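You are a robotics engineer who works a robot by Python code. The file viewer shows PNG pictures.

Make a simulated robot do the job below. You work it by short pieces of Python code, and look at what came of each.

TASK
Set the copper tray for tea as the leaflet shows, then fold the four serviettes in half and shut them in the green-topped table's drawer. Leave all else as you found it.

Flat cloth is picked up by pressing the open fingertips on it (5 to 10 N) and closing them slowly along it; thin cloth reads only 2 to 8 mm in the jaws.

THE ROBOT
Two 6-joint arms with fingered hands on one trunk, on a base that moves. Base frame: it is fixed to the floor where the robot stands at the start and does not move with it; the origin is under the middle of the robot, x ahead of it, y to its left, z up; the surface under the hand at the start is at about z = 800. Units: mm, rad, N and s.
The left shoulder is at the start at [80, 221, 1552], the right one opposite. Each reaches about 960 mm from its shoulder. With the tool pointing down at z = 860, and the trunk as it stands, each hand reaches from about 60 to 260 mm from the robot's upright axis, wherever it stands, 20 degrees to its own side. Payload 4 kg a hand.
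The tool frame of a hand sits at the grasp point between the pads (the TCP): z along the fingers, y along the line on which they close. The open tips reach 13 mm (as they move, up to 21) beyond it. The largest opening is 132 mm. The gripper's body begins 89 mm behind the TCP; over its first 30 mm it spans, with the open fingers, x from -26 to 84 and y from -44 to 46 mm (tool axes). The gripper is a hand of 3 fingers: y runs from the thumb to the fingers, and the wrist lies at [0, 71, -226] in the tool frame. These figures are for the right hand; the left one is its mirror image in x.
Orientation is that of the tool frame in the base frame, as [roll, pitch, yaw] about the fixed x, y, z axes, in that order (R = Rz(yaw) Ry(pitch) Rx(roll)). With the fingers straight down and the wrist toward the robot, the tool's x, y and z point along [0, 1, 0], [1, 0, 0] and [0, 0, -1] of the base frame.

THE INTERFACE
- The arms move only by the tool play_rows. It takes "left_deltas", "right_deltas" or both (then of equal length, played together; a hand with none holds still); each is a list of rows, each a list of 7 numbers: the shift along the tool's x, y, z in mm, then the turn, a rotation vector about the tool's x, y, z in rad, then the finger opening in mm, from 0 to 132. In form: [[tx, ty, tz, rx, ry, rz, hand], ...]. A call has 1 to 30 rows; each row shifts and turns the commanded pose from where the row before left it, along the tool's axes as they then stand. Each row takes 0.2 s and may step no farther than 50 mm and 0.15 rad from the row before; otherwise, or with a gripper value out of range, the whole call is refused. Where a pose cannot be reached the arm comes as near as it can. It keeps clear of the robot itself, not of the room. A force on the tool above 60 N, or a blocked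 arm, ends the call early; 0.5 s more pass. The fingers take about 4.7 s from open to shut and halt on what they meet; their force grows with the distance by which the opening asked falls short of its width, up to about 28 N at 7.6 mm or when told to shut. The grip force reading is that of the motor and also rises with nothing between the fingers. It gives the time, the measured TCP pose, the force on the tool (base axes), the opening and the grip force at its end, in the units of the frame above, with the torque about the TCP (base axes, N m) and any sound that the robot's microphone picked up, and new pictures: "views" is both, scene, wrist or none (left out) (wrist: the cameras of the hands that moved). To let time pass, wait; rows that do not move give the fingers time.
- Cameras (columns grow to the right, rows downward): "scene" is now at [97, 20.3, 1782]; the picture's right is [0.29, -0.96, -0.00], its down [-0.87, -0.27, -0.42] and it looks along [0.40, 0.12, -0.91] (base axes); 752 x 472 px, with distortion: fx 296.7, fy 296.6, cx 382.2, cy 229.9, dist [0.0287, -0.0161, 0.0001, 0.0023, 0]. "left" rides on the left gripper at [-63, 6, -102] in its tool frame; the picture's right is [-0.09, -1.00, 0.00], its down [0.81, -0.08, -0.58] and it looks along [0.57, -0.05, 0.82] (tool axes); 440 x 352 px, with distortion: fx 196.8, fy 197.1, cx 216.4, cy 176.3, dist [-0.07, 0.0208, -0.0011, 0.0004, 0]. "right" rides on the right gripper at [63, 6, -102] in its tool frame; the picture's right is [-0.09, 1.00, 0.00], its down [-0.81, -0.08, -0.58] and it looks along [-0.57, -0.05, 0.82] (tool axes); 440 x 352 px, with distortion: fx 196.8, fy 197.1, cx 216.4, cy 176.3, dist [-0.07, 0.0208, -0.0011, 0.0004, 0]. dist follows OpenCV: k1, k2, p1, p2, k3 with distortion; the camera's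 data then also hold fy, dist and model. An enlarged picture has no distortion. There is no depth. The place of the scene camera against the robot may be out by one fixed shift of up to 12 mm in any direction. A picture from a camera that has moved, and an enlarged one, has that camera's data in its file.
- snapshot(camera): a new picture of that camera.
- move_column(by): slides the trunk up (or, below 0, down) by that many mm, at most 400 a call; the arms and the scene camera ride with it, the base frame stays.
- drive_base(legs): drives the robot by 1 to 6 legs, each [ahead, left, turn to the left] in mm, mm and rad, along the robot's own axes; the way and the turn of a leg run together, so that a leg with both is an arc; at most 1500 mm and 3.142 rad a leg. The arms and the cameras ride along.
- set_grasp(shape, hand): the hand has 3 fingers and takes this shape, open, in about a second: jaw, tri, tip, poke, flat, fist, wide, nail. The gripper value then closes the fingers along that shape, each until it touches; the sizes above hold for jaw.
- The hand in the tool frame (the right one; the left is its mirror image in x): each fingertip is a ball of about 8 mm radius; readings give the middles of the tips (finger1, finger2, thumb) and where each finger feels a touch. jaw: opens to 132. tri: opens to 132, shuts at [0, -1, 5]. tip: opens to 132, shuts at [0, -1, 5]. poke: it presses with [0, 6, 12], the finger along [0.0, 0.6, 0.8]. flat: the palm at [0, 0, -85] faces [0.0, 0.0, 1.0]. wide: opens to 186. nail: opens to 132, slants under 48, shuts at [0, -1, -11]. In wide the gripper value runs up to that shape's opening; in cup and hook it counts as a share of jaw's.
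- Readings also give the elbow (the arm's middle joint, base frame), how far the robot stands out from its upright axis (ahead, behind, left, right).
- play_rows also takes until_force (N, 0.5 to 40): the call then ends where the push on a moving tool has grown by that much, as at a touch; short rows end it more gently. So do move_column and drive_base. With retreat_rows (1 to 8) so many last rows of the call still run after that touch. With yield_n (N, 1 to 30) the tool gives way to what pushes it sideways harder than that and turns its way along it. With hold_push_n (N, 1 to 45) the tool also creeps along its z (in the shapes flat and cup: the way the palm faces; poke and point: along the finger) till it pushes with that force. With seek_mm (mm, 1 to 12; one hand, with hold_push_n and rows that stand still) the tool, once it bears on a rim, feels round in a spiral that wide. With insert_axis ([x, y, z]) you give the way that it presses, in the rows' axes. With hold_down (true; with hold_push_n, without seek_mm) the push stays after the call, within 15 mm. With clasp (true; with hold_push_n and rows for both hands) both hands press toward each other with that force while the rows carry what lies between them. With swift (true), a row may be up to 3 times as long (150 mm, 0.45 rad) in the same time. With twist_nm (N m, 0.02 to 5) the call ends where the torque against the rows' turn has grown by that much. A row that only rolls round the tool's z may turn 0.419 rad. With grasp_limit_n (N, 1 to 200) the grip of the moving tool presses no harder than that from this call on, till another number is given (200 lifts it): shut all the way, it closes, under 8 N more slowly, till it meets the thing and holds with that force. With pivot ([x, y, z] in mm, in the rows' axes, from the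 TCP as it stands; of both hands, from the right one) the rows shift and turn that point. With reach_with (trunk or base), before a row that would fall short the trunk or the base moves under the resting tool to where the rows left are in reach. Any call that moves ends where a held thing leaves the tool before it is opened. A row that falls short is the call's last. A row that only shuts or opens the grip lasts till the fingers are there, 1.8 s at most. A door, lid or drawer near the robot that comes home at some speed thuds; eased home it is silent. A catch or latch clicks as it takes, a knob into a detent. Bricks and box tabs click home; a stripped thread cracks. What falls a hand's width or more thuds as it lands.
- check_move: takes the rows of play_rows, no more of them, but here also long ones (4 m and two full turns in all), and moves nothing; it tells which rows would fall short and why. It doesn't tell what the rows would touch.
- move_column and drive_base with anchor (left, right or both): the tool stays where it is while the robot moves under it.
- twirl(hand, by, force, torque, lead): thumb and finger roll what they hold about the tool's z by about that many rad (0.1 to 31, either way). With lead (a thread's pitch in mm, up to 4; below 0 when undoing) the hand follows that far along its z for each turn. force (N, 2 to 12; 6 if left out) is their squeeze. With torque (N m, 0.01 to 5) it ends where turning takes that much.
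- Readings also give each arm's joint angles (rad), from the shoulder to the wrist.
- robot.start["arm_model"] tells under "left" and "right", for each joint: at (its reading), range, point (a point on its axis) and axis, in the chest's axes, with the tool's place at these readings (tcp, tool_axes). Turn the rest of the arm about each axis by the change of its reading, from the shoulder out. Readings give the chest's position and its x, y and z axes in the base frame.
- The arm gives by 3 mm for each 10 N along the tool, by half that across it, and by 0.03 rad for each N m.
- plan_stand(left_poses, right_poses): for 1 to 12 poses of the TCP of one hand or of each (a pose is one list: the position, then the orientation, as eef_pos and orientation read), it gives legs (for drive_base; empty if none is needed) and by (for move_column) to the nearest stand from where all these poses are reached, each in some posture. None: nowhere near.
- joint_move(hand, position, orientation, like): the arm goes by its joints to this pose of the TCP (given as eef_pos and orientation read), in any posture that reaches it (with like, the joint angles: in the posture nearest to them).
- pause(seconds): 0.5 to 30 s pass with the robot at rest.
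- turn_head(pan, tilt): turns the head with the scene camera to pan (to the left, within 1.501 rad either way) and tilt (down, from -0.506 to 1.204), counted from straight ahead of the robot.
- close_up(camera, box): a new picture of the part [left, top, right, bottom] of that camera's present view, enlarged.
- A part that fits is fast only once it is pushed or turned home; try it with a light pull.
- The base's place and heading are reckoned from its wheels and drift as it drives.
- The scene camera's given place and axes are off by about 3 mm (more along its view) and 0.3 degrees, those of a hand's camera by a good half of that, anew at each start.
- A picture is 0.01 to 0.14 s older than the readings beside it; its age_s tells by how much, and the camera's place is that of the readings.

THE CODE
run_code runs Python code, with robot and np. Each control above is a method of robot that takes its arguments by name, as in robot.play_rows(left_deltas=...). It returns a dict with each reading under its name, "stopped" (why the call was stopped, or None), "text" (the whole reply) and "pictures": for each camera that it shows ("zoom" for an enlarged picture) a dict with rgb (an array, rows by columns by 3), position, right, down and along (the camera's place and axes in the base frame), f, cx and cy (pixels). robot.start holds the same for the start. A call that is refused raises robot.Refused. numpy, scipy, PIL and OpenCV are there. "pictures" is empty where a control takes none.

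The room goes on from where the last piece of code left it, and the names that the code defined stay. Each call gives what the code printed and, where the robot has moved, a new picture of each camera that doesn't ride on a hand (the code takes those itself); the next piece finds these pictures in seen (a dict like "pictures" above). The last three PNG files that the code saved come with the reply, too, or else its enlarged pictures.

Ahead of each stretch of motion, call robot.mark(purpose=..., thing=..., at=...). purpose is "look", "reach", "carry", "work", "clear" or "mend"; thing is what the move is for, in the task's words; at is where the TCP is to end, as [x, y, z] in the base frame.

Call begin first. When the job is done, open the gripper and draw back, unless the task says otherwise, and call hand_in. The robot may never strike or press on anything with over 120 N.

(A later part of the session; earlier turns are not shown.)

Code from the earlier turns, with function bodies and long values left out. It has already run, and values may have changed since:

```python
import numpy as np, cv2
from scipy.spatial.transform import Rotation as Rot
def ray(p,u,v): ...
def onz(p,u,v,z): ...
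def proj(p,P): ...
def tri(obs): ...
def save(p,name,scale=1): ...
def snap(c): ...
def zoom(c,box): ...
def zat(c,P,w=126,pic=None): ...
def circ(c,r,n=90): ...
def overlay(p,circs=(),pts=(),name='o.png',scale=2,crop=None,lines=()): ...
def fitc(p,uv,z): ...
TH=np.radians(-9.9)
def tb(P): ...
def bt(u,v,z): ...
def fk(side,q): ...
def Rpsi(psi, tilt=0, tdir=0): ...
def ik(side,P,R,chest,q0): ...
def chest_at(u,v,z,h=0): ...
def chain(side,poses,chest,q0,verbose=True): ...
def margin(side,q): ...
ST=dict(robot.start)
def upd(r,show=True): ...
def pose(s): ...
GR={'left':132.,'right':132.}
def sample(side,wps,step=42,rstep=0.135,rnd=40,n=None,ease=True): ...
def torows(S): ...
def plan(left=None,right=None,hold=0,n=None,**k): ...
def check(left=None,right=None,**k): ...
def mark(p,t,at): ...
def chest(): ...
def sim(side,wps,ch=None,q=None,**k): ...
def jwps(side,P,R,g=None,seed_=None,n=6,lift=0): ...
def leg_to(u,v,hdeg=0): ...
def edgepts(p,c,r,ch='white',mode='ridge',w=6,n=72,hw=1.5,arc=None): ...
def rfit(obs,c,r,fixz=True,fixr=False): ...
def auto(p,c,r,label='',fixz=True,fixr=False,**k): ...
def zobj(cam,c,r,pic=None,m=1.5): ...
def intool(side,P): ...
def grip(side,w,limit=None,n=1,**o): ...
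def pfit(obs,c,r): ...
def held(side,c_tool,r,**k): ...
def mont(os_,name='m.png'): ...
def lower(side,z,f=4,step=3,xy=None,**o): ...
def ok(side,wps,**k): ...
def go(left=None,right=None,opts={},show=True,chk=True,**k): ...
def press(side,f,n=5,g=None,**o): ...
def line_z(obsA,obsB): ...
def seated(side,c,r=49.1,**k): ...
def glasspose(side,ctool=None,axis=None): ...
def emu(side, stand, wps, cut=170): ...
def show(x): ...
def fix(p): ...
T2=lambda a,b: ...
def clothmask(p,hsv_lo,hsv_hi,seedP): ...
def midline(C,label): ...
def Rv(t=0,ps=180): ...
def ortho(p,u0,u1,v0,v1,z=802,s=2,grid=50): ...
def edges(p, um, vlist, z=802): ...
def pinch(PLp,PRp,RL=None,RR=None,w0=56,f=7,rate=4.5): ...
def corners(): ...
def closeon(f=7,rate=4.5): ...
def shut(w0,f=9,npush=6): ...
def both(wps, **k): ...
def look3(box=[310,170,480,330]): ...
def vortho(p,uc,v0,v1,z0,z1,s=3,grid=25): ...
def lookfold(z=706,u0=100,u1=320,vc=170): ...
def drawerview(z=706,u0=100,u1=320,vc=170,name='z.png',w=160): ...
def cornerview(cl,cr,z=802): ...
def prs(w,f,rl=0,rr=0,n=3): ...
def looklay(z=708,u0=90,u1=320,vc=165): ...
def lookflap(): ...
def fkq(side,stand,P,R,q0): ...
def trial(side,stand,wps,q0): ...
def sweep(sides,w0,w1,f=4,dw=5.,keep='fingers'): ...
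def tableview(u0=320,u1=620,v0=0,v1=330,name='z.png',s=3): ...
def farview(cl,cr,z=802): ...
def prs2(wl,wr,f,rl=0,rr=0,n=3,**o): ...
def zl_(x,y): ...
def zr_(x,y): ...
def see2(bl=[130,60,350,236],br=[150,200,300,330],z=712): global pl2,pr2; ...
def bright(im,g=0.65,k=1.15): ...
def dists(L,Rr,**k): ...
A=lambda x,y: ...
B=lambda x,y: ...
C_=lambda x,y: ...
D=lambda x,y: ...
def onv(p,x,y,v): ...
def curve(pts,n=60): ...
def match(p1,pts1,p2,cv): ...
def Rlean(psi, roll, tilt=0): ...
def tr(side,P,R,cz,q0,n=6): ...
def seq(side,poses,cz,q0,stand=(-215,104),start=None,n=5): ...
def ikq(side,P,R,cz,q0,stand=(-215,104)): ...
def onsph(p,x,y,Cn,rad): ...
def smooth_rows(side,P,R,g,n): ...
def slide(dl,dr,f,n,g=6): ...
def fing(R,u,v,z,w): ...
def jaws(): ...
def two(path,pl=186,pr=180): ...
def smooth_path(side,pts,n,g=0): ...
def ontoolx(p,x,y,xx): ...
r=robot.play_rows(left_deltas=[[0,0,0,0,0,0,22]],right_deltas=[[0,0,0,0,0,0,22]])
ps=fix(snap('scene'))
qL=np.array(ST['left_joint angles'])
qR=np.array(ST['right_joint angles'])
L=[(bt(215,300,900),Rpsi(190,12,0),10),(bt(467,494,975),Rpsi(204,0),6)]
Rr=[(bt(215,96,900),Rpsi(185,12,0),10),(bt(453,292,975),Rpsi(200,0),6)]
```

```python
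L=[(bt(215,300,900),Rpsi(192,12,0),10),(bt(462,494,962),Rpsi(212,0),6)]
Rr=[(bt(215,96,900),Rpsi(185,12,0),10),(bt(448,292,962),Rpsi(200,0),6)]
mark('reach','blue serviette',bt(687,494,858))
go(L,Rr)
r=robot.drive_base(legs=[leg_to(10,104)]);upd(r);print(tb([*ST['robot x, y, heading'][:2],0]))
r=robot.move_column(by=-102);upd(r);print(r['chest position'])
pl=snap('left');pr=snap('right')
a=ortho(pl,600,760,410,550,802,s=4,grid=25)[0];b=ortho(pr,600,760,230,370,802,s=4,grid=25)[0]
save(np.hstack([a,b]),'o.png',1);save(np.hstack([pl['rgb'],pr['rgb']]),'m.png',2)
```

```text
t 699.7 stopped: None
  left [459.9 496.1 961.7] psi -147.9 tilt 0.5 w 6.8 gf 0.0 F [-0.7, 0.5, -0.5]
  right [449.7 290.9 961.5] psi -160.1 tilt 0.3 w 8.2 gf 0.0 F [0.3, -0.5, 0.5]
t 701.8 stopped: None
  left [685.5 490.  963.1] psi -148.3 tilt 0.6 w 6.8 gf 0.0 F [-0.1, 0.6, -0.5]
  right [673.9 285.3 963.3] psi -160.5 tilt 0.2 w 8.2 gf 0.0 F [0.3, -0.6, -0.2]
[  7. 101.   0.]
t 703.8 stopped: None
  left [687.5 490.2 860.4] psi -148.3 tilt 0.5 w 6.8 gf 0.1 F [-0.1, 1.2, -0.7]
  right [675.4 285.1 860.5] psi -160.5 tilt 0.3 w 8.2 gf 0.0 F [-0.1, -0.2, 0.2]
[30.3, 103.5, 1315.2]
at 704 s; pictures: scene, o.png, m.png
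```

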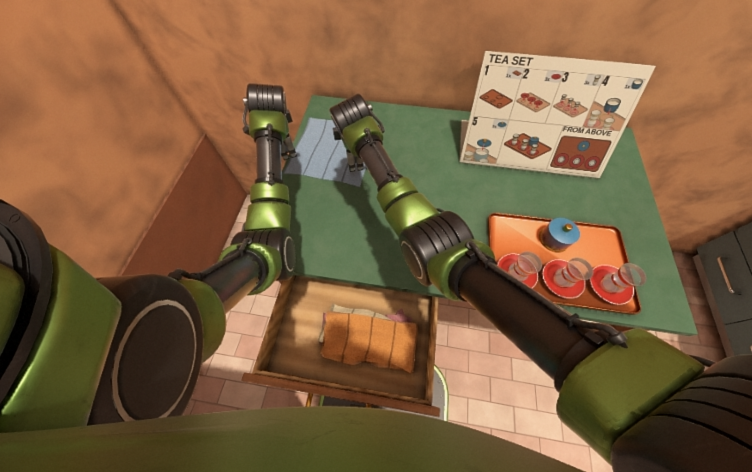

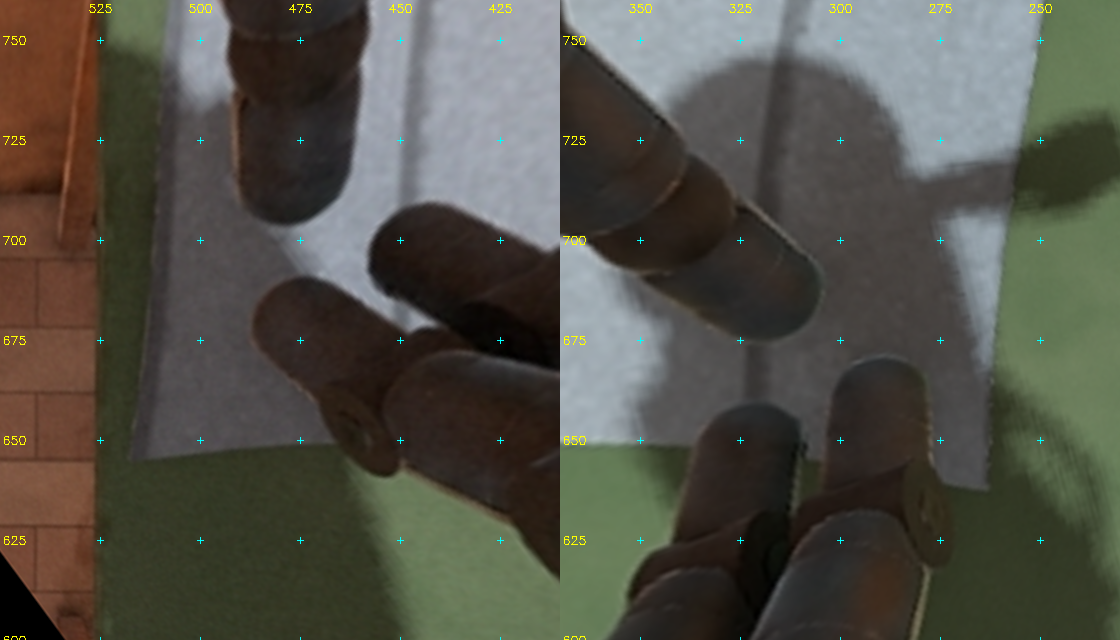

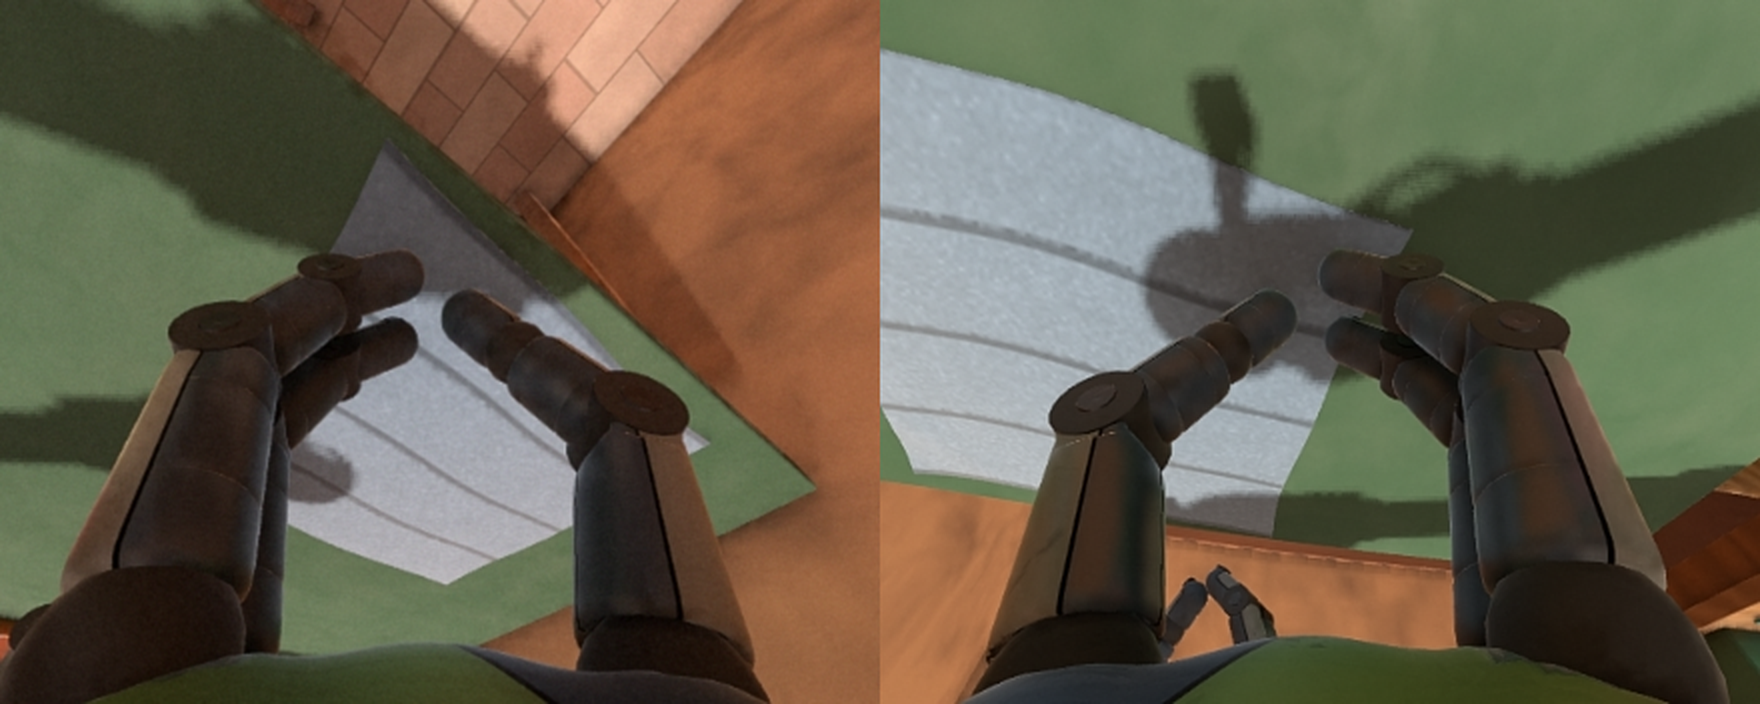

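```python
RL=Rpsi(212,0)@Rot.from_rotvec([-0.012,0,0]).as_matrix();RR=Rpsi(200,0)@Rot.from_rotvec([-0.012,0,0]).as_matrix()
mark('reach','blue serviette',bt(688,489,815))
go([(bt(688,489,817),RL,6)],[(bt(681,284,817),RR,6)],step=24)
prs2(6,6,7,n=4)
mark('carry','blue serviette',bt(347,269,815))
slide((-120,-78),(-118,-78),7,9)
pl=snap('left');pr=snap('right')
a=ortho(pl,480,640,330,470,802,s=4,grid=25)[0];b=ortho(pr,480,640,150,290,802,s=4,grid=25)[0]
save(np.hstack([a,b]),'o.png',1);save(np.hstack([pl['rgb'],pr['rgb']]),'m.png',2)
```

```text
t 704.9 stopped: None
  left [687.9 488.2 816.4] psi -147.8 tilt 0.8 w 6.8 gf 0.0 F [0.6, 0.3, 0.1]
  right [681.8 284.  816.7] psi -160.1 tilt 0.6 w 8.2 gf 0.1 F [-0.1, -0.6, 0.2]
t 706.3 stopped: None
  left [688.6 488.9 814.8] psi -147.9 tilt 0.2 w 6.1 gf 0.1 F [1.3, 0.3, 8.2]
  right [682.  284.3 814.9] psi -160.1 tilt 0.4 w 5.8 gf 0.0 F [-0.7, -1.6, 8.1]
  | right_touch: [-, -, [0.2, -12.2, 14.2]]
left [[-11.2, 11.0, 5.3], [12.8, 10.5, 5.3], [0.8, -11.5, 4.9]] [1.29, 0.68, 5.65] [0.102, -0.012, -0.01]
right [[11.1, 12.7, 5.1], [-12.4, 11.1, 5.5], [0.2, -11.6, 4.4]] [-0.7, -1.35, 5.7] [0.055, -0.082, -0.011]
t 708.8 stopped: None
  left [570.4 412.  815.2] psi -147.9 tilt 0.1 w 6.1 gf 0.1 F [4.8, 2.1, 7.7]
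  right [564.4 206.9 814.7] psi -160.1 tilt 0.3 w 5.1 gf 0.0 F [2.9, 1.4, 8.1]
  | right_touch: [-, -, [2.5, -13.7, 15.8]]
at 709 s; pictures: scene, o.png, m.png
```

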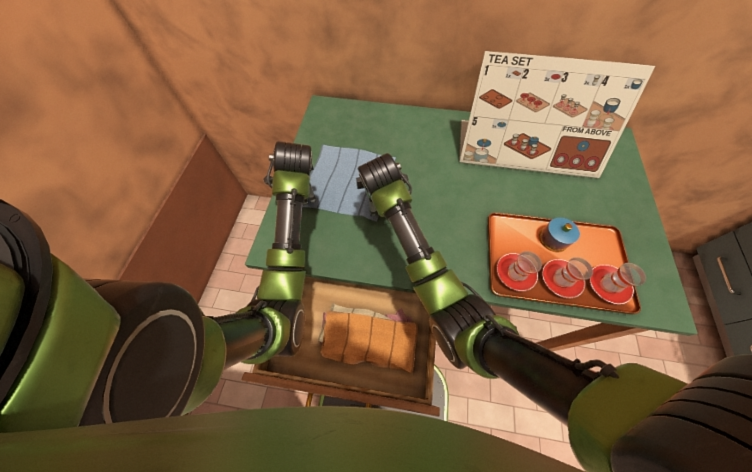

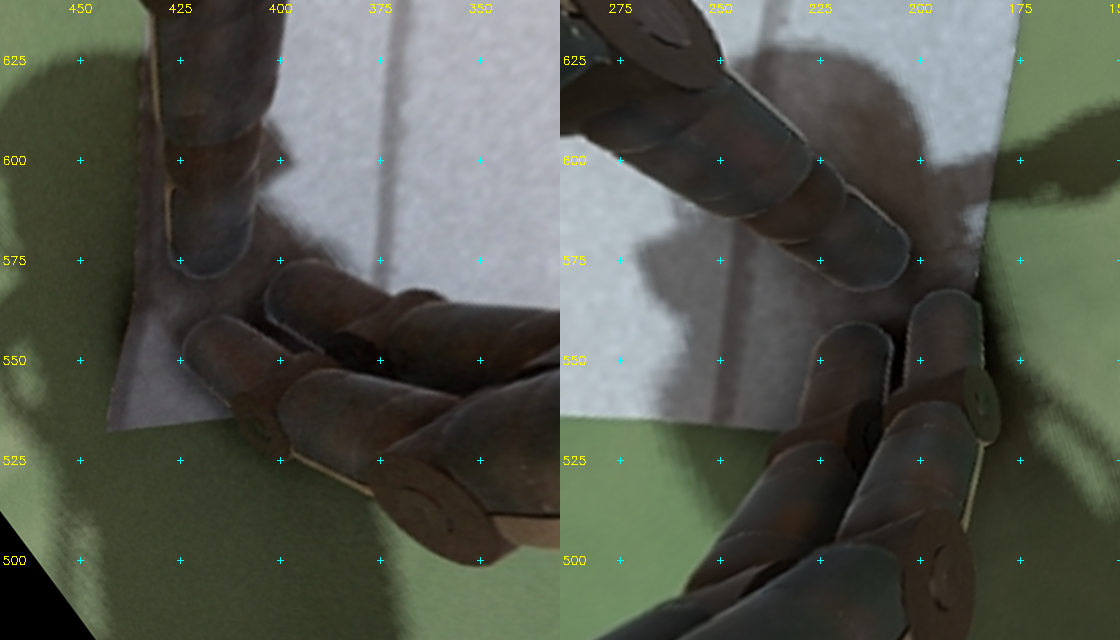

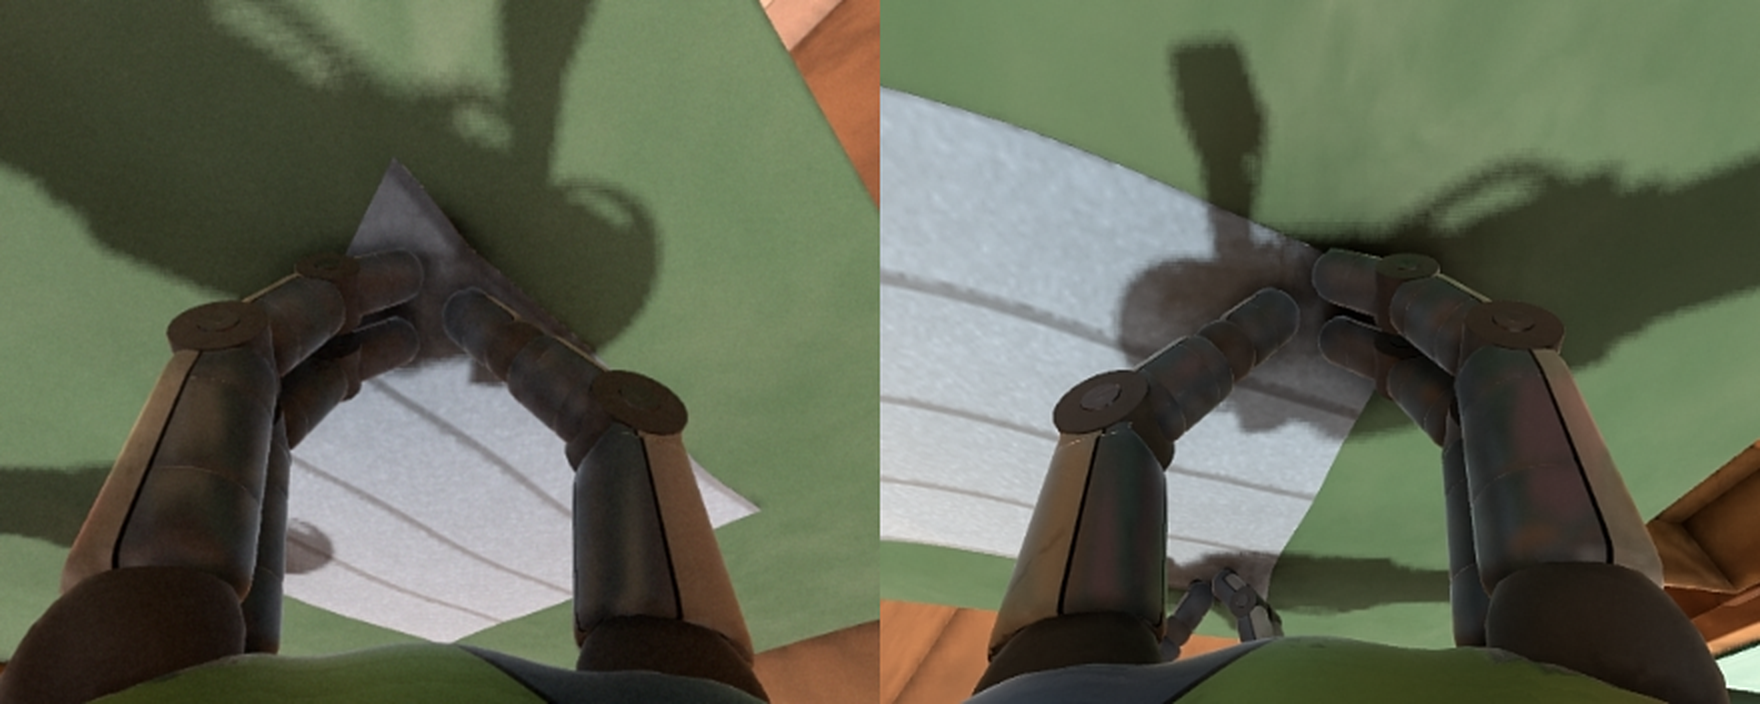

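```python
slide((-205,-148),(-201,-148),7,15)
pl=snap('left');pr=snap('right')
a=ortho(pl,280,440,190,330,802,s=4,grid=25)[0];b=ortho(pr,280,440,10,150,802,s=4,grid=25)[0]
save(np.hstack([a,b]),'o.png',1);tableview(290,630,10,340)
```

```text
t 712.4 stopped: None
  left [363.9 263.2 814.6] psi -147.8 tilt 0.4 w 6.5 gf 0.0 F [3.0, 1.9, 5.0]
  right [362.2  57.7 814.8] psi -160.1 tilt 0.4 w 6.8 gf 0.0 F [2.6, 1.5, 6.7]
  | right_touch: [-, -, [4.0, -12.8, 14.6]]
at 712 s; pictures: scene, o.png, z.png
```

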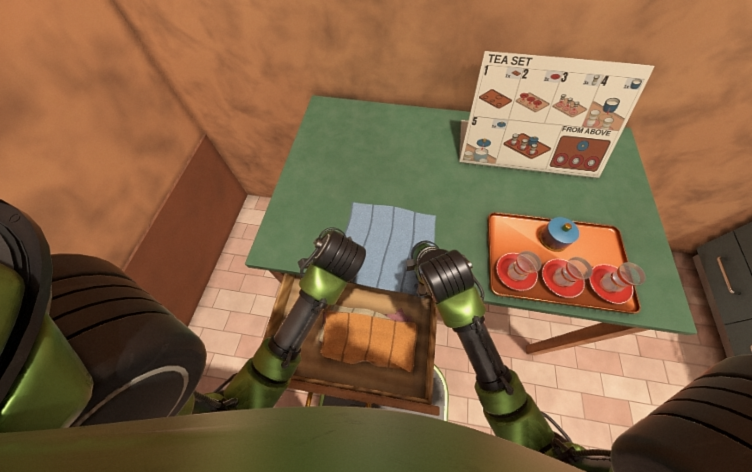

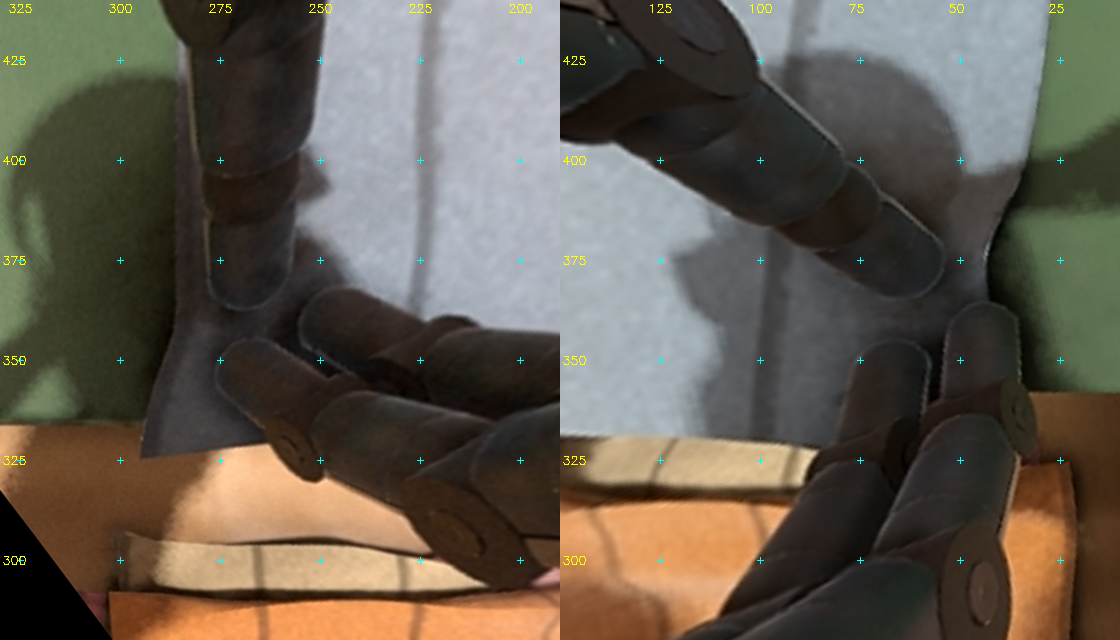

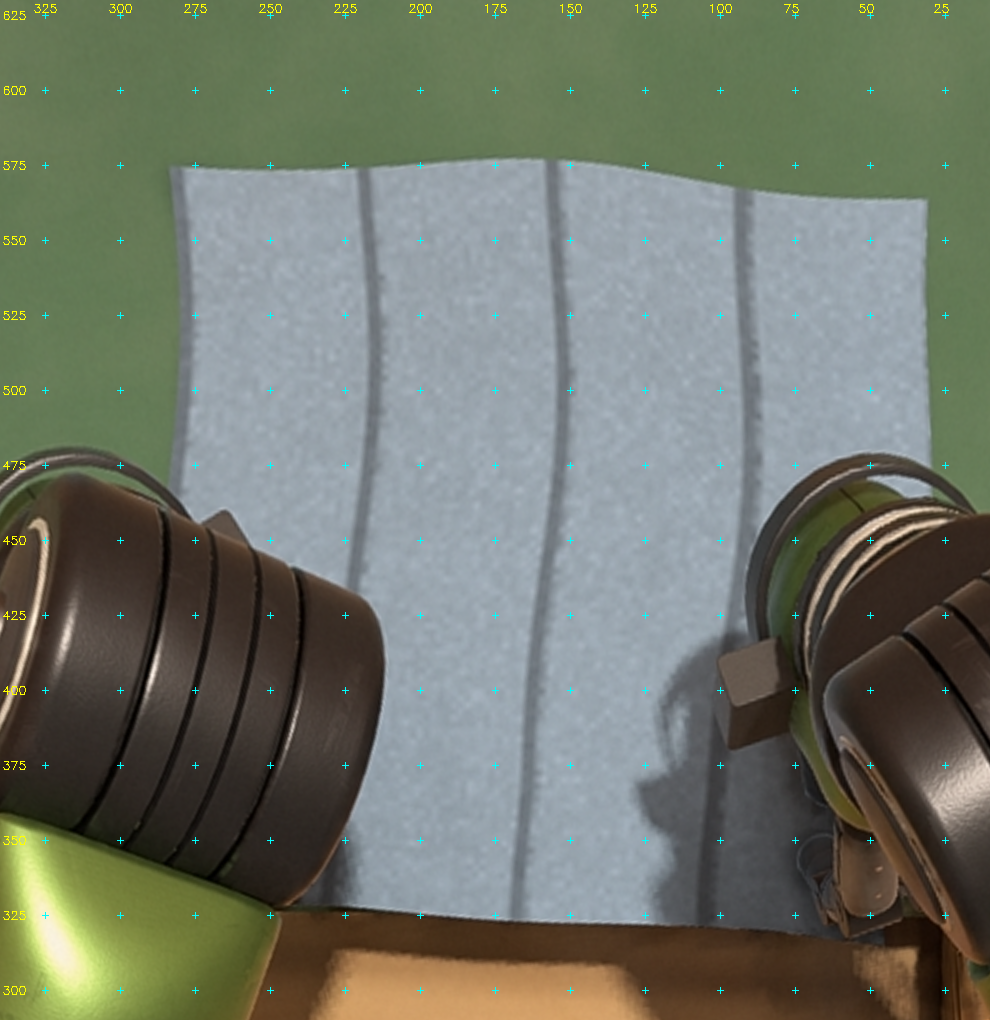

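```python
slide((-22,2),(-13,2),7,4)
pl=snap('left');pr=snap('right')
a=ortho(pl,280,420,190,330,802,s=4,grid=25)[0];b=ortho(pr,280,420,10,150,802,s=4,grid=25)[0]
save(np.hstack([a,b]),'o.png',1)
mark('reach','blue serviette',bt(272,272,806))
PL,RL=pose('left');PR,RR=pose('right')
qL=np.array(ST['left_joint angles']);qR=np.array(ST['right_joint angles'])
for u0 in (-140,-215):
    print(u0)
    for s,v,ps,td,q in (('left',276,185,5,[-0.39,-0.38,0,1.84,-1.58,-0.53,-1.5]),('right',60,180,0,[-0.68,-0.27,0,1.75,-1.53,-0.68,-1.55])):
        seq(s,[(bt(272,v,806),Rpsi(ps,56,td)),(bt(343,v,793),Rpsi(ps,56,td))],1315,q,stand=(u0,104),start=(bt(272,v,806),Rpsi(ps,56,td)),n=1)
```

```text
t 713.9 stopped: None
  left [343.2 263.7 814.9] psi -147.9 tilt 0.3 w 6.8 gf 0.1 F [4.7, -1.1, 6.1]
  right [350.2  58.3 814.8] psi -160.1 tilt 0.4 w 6.1 gf 0.2 F [3.9, -2.8, 8.1]
  | right_touch: [-, -, [1.2, -13.6, 15.0]]
-140
   left [272. 276. 806.] e0/0 m0.51/0.51 [-0.56 -0.64  1.97 -2.02 -0.73 -1.07] elbow [-228.  427.  992.]
   left [343. 276. 793.] e0/0 m0.68/0.68 [-0.36 -0.47  1.84 -2.14 -0.54 -0.98] elbow [-190.  372.  964.]
   right [272.  60. 806.] e0/0 m0.70/0.70 [-1.02 -0.44  1.87 -1.77 -1.05 -1.34] elbow [-128. -225.  959.]
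   right [343.  60. 793.] e0/0 m0.75/0.75 [-0.78 -0.32  1.74 -1.85 -0.82 -1.27] elbow [-120. -174.  947.]
-215
   left [272. 276. 806.] e0/0 m0.68/0.68 [-0.35 -0.47  1.88 -2.09 -0.51 -1.04] elbow [-265.  371.  964.]
   left [343. 276. 793.] e0/0 m0.69/0.69 [-0.26 -0.29  1.72 -2.17 -0.42 -0.97] elbow [-205.  342.  945.]
   right [272.  60. 806.] e0/0 m0.77/0.77 [-0.77 -0.32  1.78 -1.82 -0.8  -1.32] elbow [-196. -174.  947.]
   right [343.  60. 793.] e0/0 m0.68/0.68 [-0.61 -0.17  1.62 -1.91 -0.65 -1.23] elbow [-158. -132.  939.]
at 714 s; pictures: scene, o.png
```

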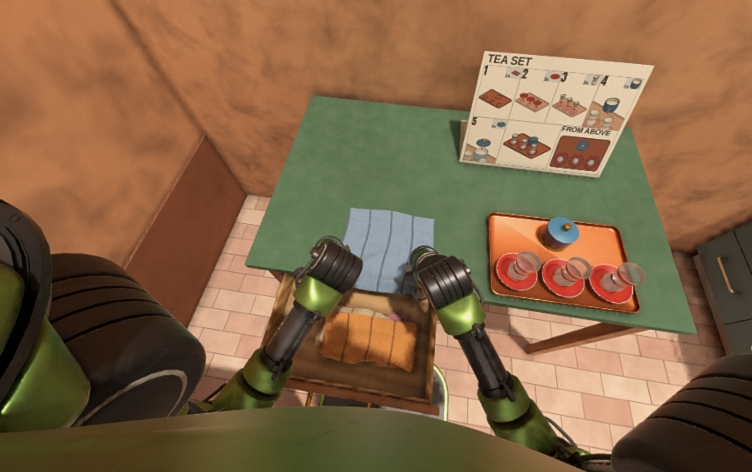

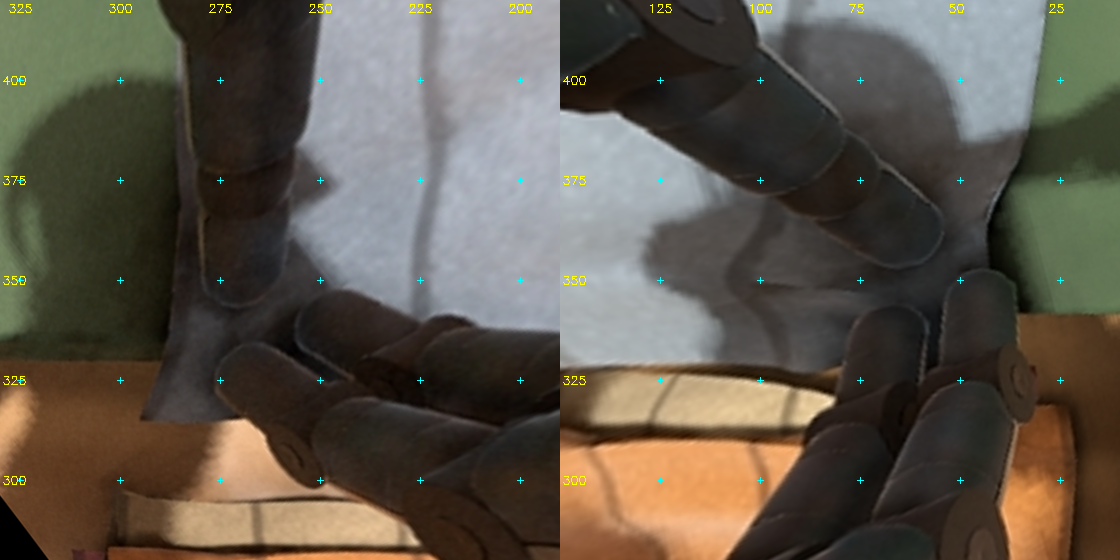

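```python
L=[(PL+bt(0,0,24),Rpsi(208,2,0),12),(bt(330,272,846),Rpsi(192,8,5),20)];Rr=[(PR+bt(0,0,24),Rpsi(197,2,0),12),(bt(332,60,846),Rpsi(184,8,0),20)]
go(L,Rr,step=25,rnd=12)
r=robot.drive_base(legs=[leg_to(-215,104)],anchor='both');upd(r);print(tb([*ST['robot x, y, heading'][:2],0]),np.degrees(ST['robot x, y, heading'][2]-TH))
RLg=Rpsi(185,56,5);RRg=Rpsi(180,56,0)
go([(bt(298,274,838),Rpsi(186,30,5),40),(bt(268,275,808),RLg,52)],[(bt(298,60,838),Rpsi(180,30,0),40),(bt(268,60,808),RRg,52)],step=25,rnd=15,hold=1)
pl=snap('left');pr=snap('right')
save(bright(np.hstack([pl['rgb'],pr['rgb']]),.8,1.05),'m.png',2);tableview(270,590,10,340)
```

```text
t 716.3 stopped: None
  left [327.2 273.7 842.4] psi -167.8 tilt 7.6 w 19.4 gf 0.0 F [-0.4, 0.7, -0.2]
  right [329.9  61.4 841.7] psi -175.8 tilt 8.0 w 19.0 gf 0.0 F [0.1, -0.1, 0.3]
t 721.3 stopped: None
  left [325.2 274.5 842.1] psi -167.9 tilt 7.8 w 19.4 gf 0.1 F [-0.2, 0.8, 0.0]
  right [328.4  61.9 842.2] psi -175.5 tilt 7.9 w 19.0 gf 0.1 F [0.1, -0.4, 0.0]
[-217.5  108.7    0. ] 0.21701326228908802
t 724.2 stopped: None
  left [267.8 275.2 809.6] psi -174.7 tilt 56.1 w 51.3 gf 0.0 F [-0.5, 0.0, -0.7]
  right [268.7  59.2 808.6] psi -179.6 tilt 56.1 w 51.0 gf 0.1 F [0.6, -0.9, -0.5]
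at 724 s; pictures: scene, m.png, z.png
```

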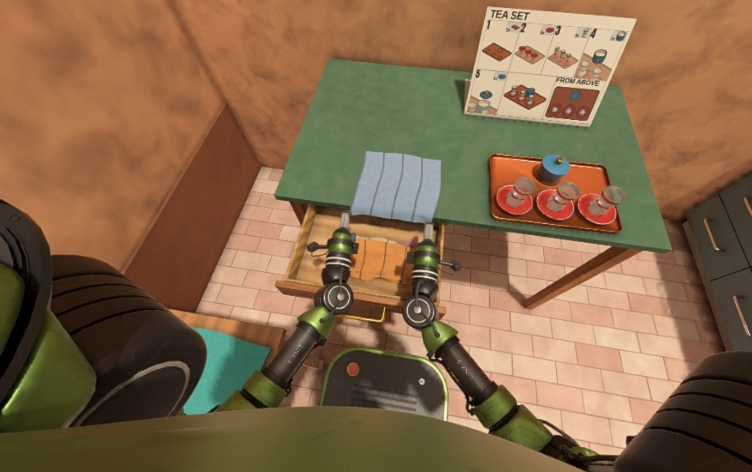

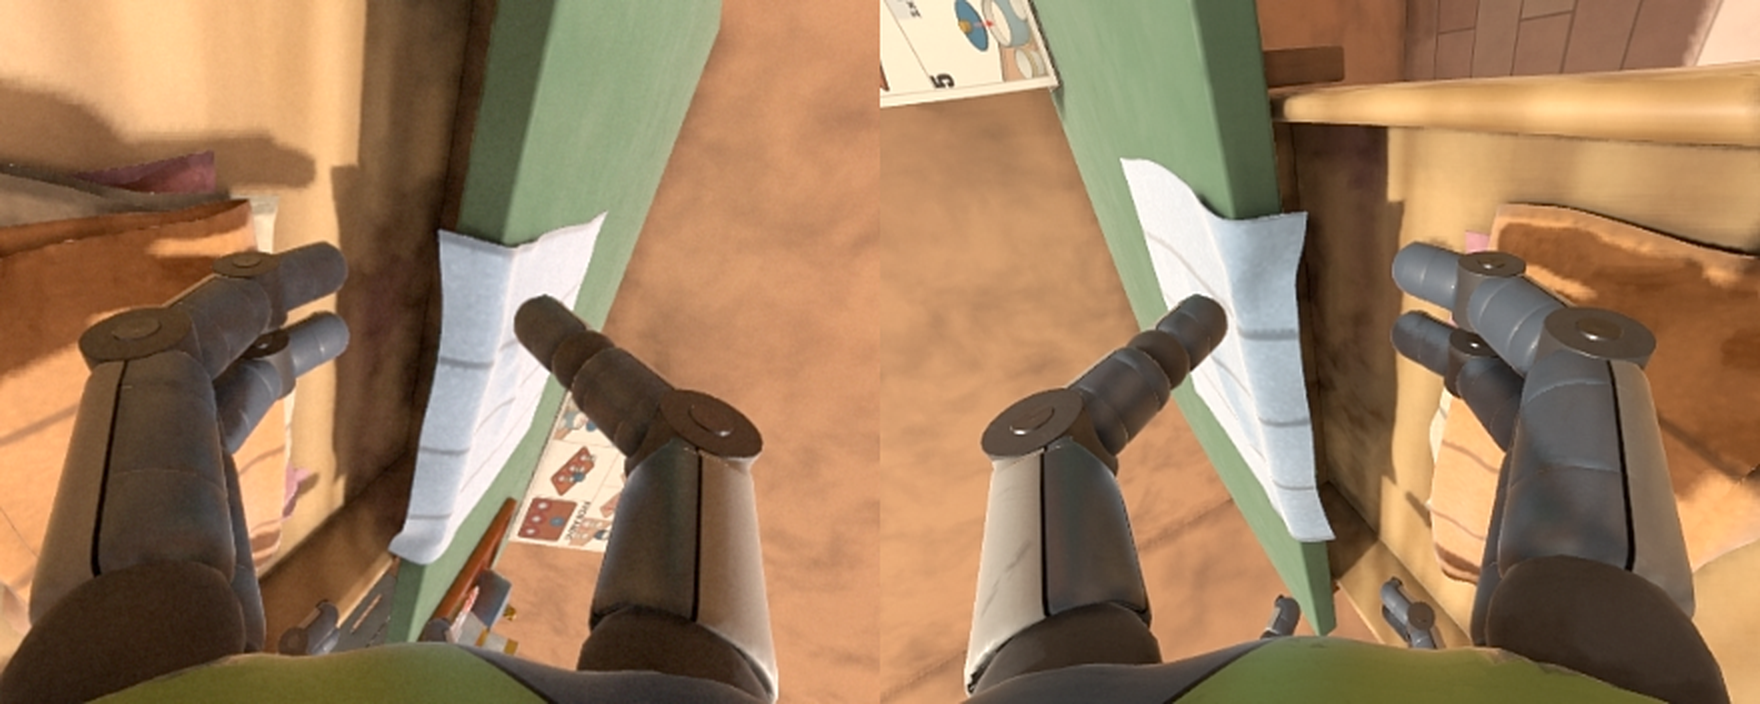

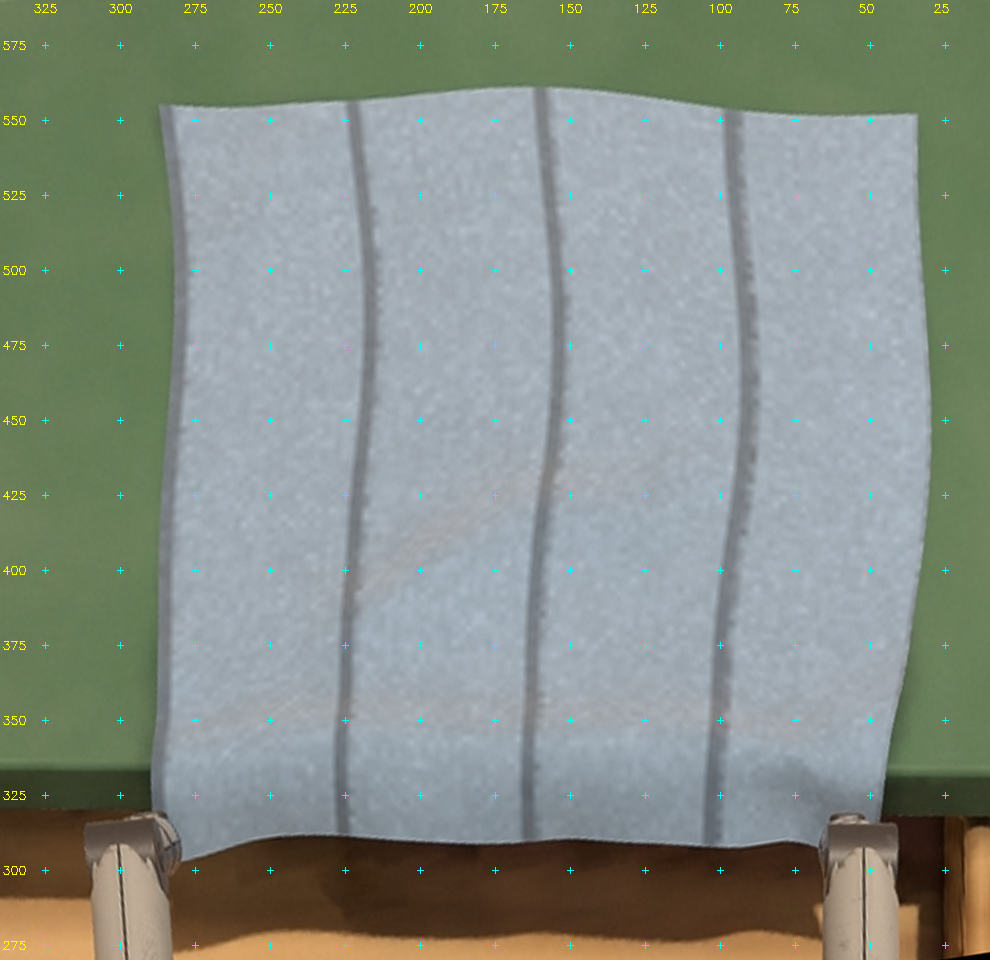

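```python
zl1=zoom('left',[200,95,290,167]);zl2=zoom('left',[175,240,255,304]);zr1=zoom('right',[145,85,235,157]);zr2=zoom('right',[175,225,255,289])
save(bright(np.hstack([zl1['rgb'],zr2['rgb']]),1.0,1.0),'a.png',2);save(bright(np.hstack([zl2['rgb'],zr1['rgb']]),1.0,1.0),'b.png',2)
```

```text
at 724 s; pictures: a.png, b.png
```

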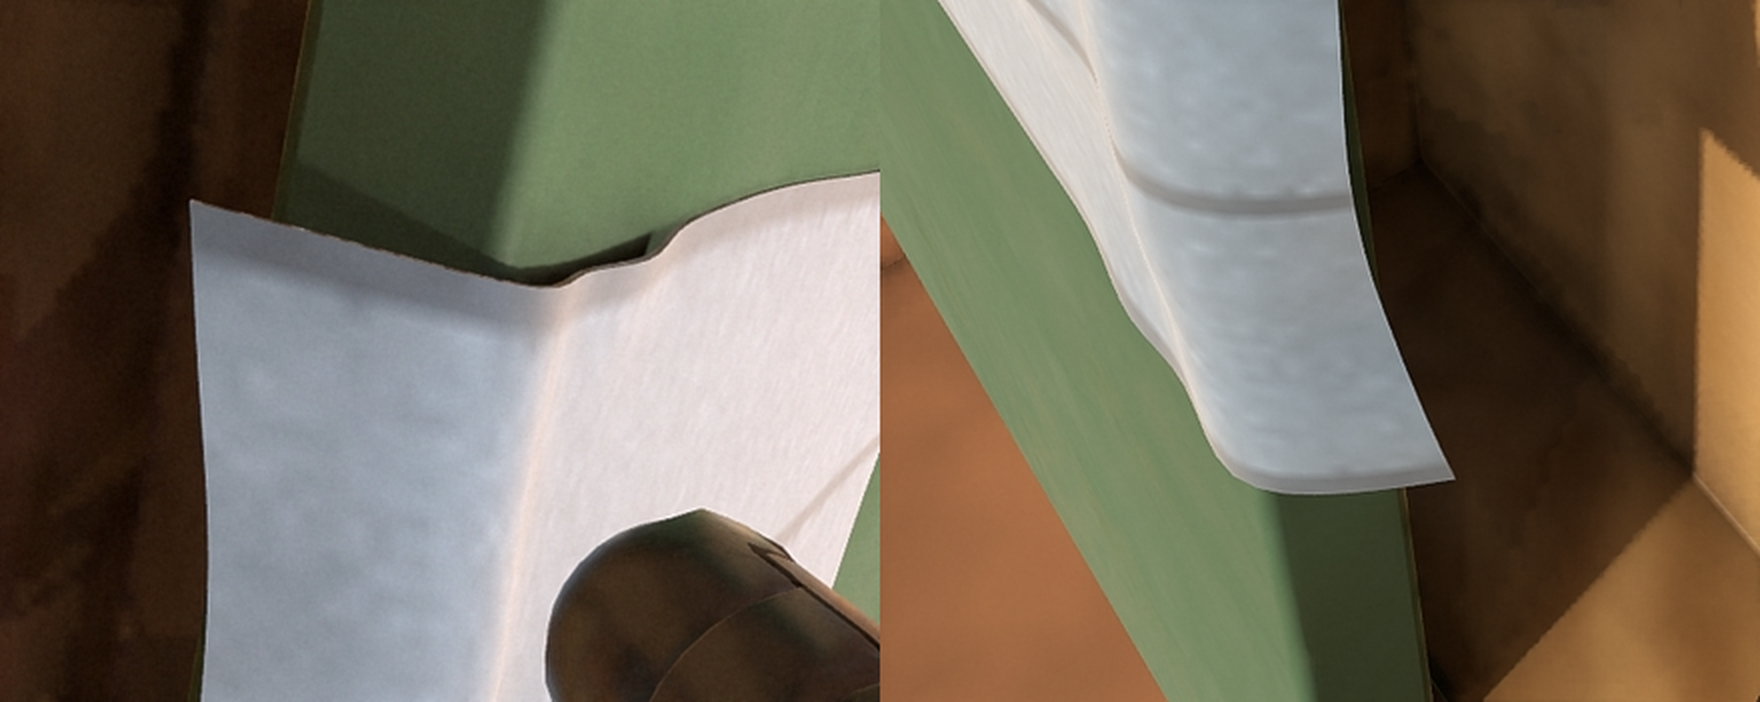

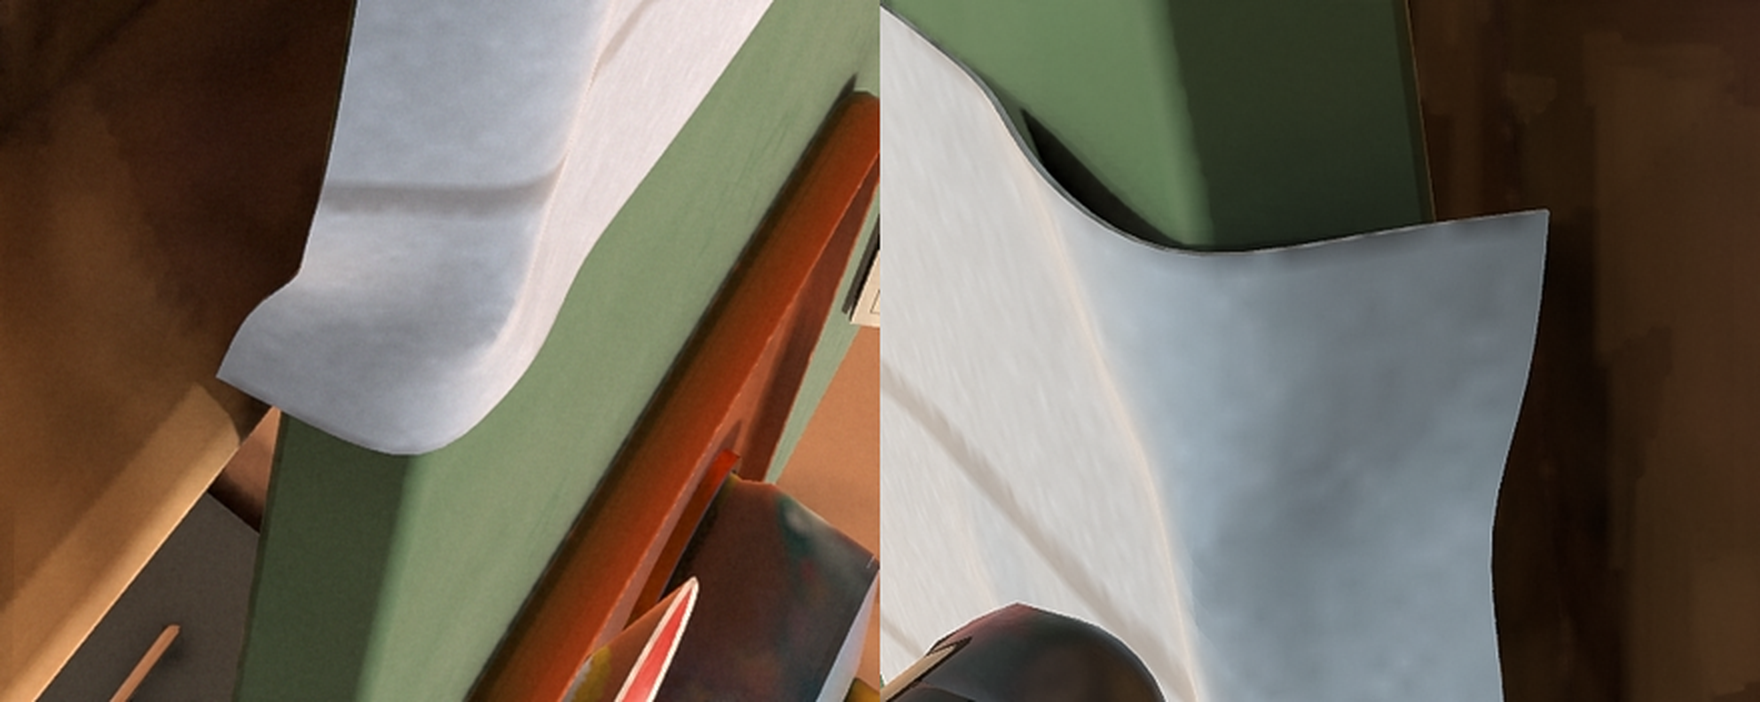

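```python
o=np.array([880,0])
X,e=tri([(zl1,190/2,199/2),(zr2,(1455-880)/2,479/2)]);print('left corner',tb(X),e)
print('left side edge');match(zl1,np.array([(280,220),(380,250),(470,273),(545,286)])/2,zr2,curve((np.array([(1455,479),(1400,488),(1340,493),(1280,494),(1240,482),(1215,450),(1195,405)])-o)/2,200))
print('left front edge');match(zl1,np.array([(195,310),(203,420),(209,550),(202,700)])/2,zr2,curve((np.array([(1455,479),(1430,420),(1400,345),(1372,275),(1352,200),(1342,110)])-o)/2,200))
X,e=tri([(zl2,217/2,377/2),(zr1,(1549-880)/2,209/2)]);print('right corner',tb(X),e)
print('right side edge');match(zr1,(np.array([(1450,220),(1350,238),(1260,251),(1190,252),(1120,232)])-o)/2,zl2,curve(np.array([(217,377),(260,400),(310,425),(360,447),(410,455),(450,442),(490,410),(525,370)])/2,200))
print('right front edge');match(zr1,(np.array([(1541,300),(1520,410),(1493,530),(1503,700)])-o)/2,zl2,curve(np.array([(217,377),(230,345),(248,315),(275,293),(298,275),(312,230),(328,170)])/2,200))
print('table top edge',[tb(onz(zl1,x/2,y/2,800)) for x,y in ((490,245),(550,20))],[tb(onz(zr1,(x-880)/2,y/2,800)) for x,y in ((1207,230),(1165,20))])
print('table lower edge',[tb(onz(zl1,x/2,y/2,775)) for x,y in ((274,205),(308,10))],[tb(onz(zr1,(x-880)/2,y/2,775)) for x,y in ((1436,210),(1408,10))])
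print('far views',[tb(onz(zr2,(x-880)/2,y/2,775)) for x,y in ((1407,495),(1428,690))],[tb(onz(zl2,x/2,y/2,775)) for x,y in ((280,415),(234,690))])
```

```text
left corner [320.9 291.2 776.1] [1.6, 1.6]
left side edge
(np.float64(140.0), np.float64(110.0)) [323.8 290.7 782. ] 0.1
(np.float64(190.0), np.float64(125.0)) [328.  289.7 790.3] 0.0
(np.float64(235.0), np.float64(136.5)) [332.4 288.9 797.5] 0.0
(np.float64(272.5), np.float64(143.0)) [337.6 288.4 802.8] 0.0
left front edge
(np.float64(97.5), np.float64(155.0)) [317.4 282.8 779.3] 0.6
(np.float64(101.5), np.float64(210.0)) [316.5 273.5 781.7] 0.0
(np.float64(104.5), np.float64(275.0)) [319.1 260.3 783.1] 0.0
(np.float64(101.0), np.float64(350.0)) [318.2 245.4 785.7] 0.0
right corner [326.7  42.8 769.7] [1.6, 1.6]
right side edge
(np.float64(285.0), np.float64(110.0)) [328.7  41.8 780.7] 0.0
(np.float64(235.0), np.float64(119.0)) [330.8  41.7 789.6] 0.0
(np.float64(190.0), np.float64(125.5)) [334.4  41.8 796.7] 0.0
(np.float64(155.0), np.float64(126.0)) [339.9  41.9 800.9] 0.0
(np.float64(120.0), np.float64(116.0)) [350.5  41.7 803.1] 0.0
right front edge
(np.float64(330.5), np.float64(150.0)) [333.2  52.7 769.5] 0.0
(np.float64(320.0), np.float64(205.0)) [332.5  62.3 773.6] 0.0
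(np.float64(306.5), np.float64(265.0)) [340.5  77.7 773.3] 0.4
(np.float64(311.5), np.float64(350.0)) [330.7  91.7 779.2] 1.1
table top edge [array([329.2, 292.5, 800. ]), array([330.8, 311. , 800. ])] [array([337.1,  39.7, 800. ]), array([337.1,  22.9, 800. ])]
table lower edge [array([335.5, 288.8, 775. ]), array([335.5, 306.5, 775. ])] [array([341.7,  44.5, 775. ]), array([342.1,  27. , 775. ])]
far views [array([341.6, 327.4, 775. ]), array([343.2, 397.2, 775. ])] [array([334.8,  28.5, 775. ]), array([335.2, -54.4, 775. ])]
at 724 s; pictures: none, as the robot has not moved
```

```python
vL,vR=273,59
pathL=[(296,765),(330,764),(327,769),(323,777),(318,784),(315,790)]
pathR=[(296,759),(335,759),(335,765),(328,767),(324,774),(319,782),(315,790)]
L=[fing(RLg,u,vL,z,52) for u,z in pathL];Rr=[fing(RRg,u,vR,z,52) for u,z in pathR]
mark('reach','blue serviette',L[-1][0])
go(L[:2],Rr[:2],step=14,rnd=6,hold=1)
jaws()
```

```text
t 726.3 stopped: None
  left [345.4 273.8 794.2] psi -174.7 tilt 56.1 w 51.3 gf 0.0 F [-0.7, 0.6, -0.3]
  right [349.9  59.3 789.4] psi 179.6 tilt 55.9 w 51.0 gf 0.0 F [0.6, -0.5, -0.8]
[array([330.3, 284.3, 762.7]), array([331.7, 260.5, 763.6]), array([367.8, 275.3, 820.8])]
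[array([335.1,  47.6, 758.7]), array([335.6,  71.5, 759. ]), array([373.3,  58.7, 816.1])]
at 726 s; pictures: scene, m.png
```

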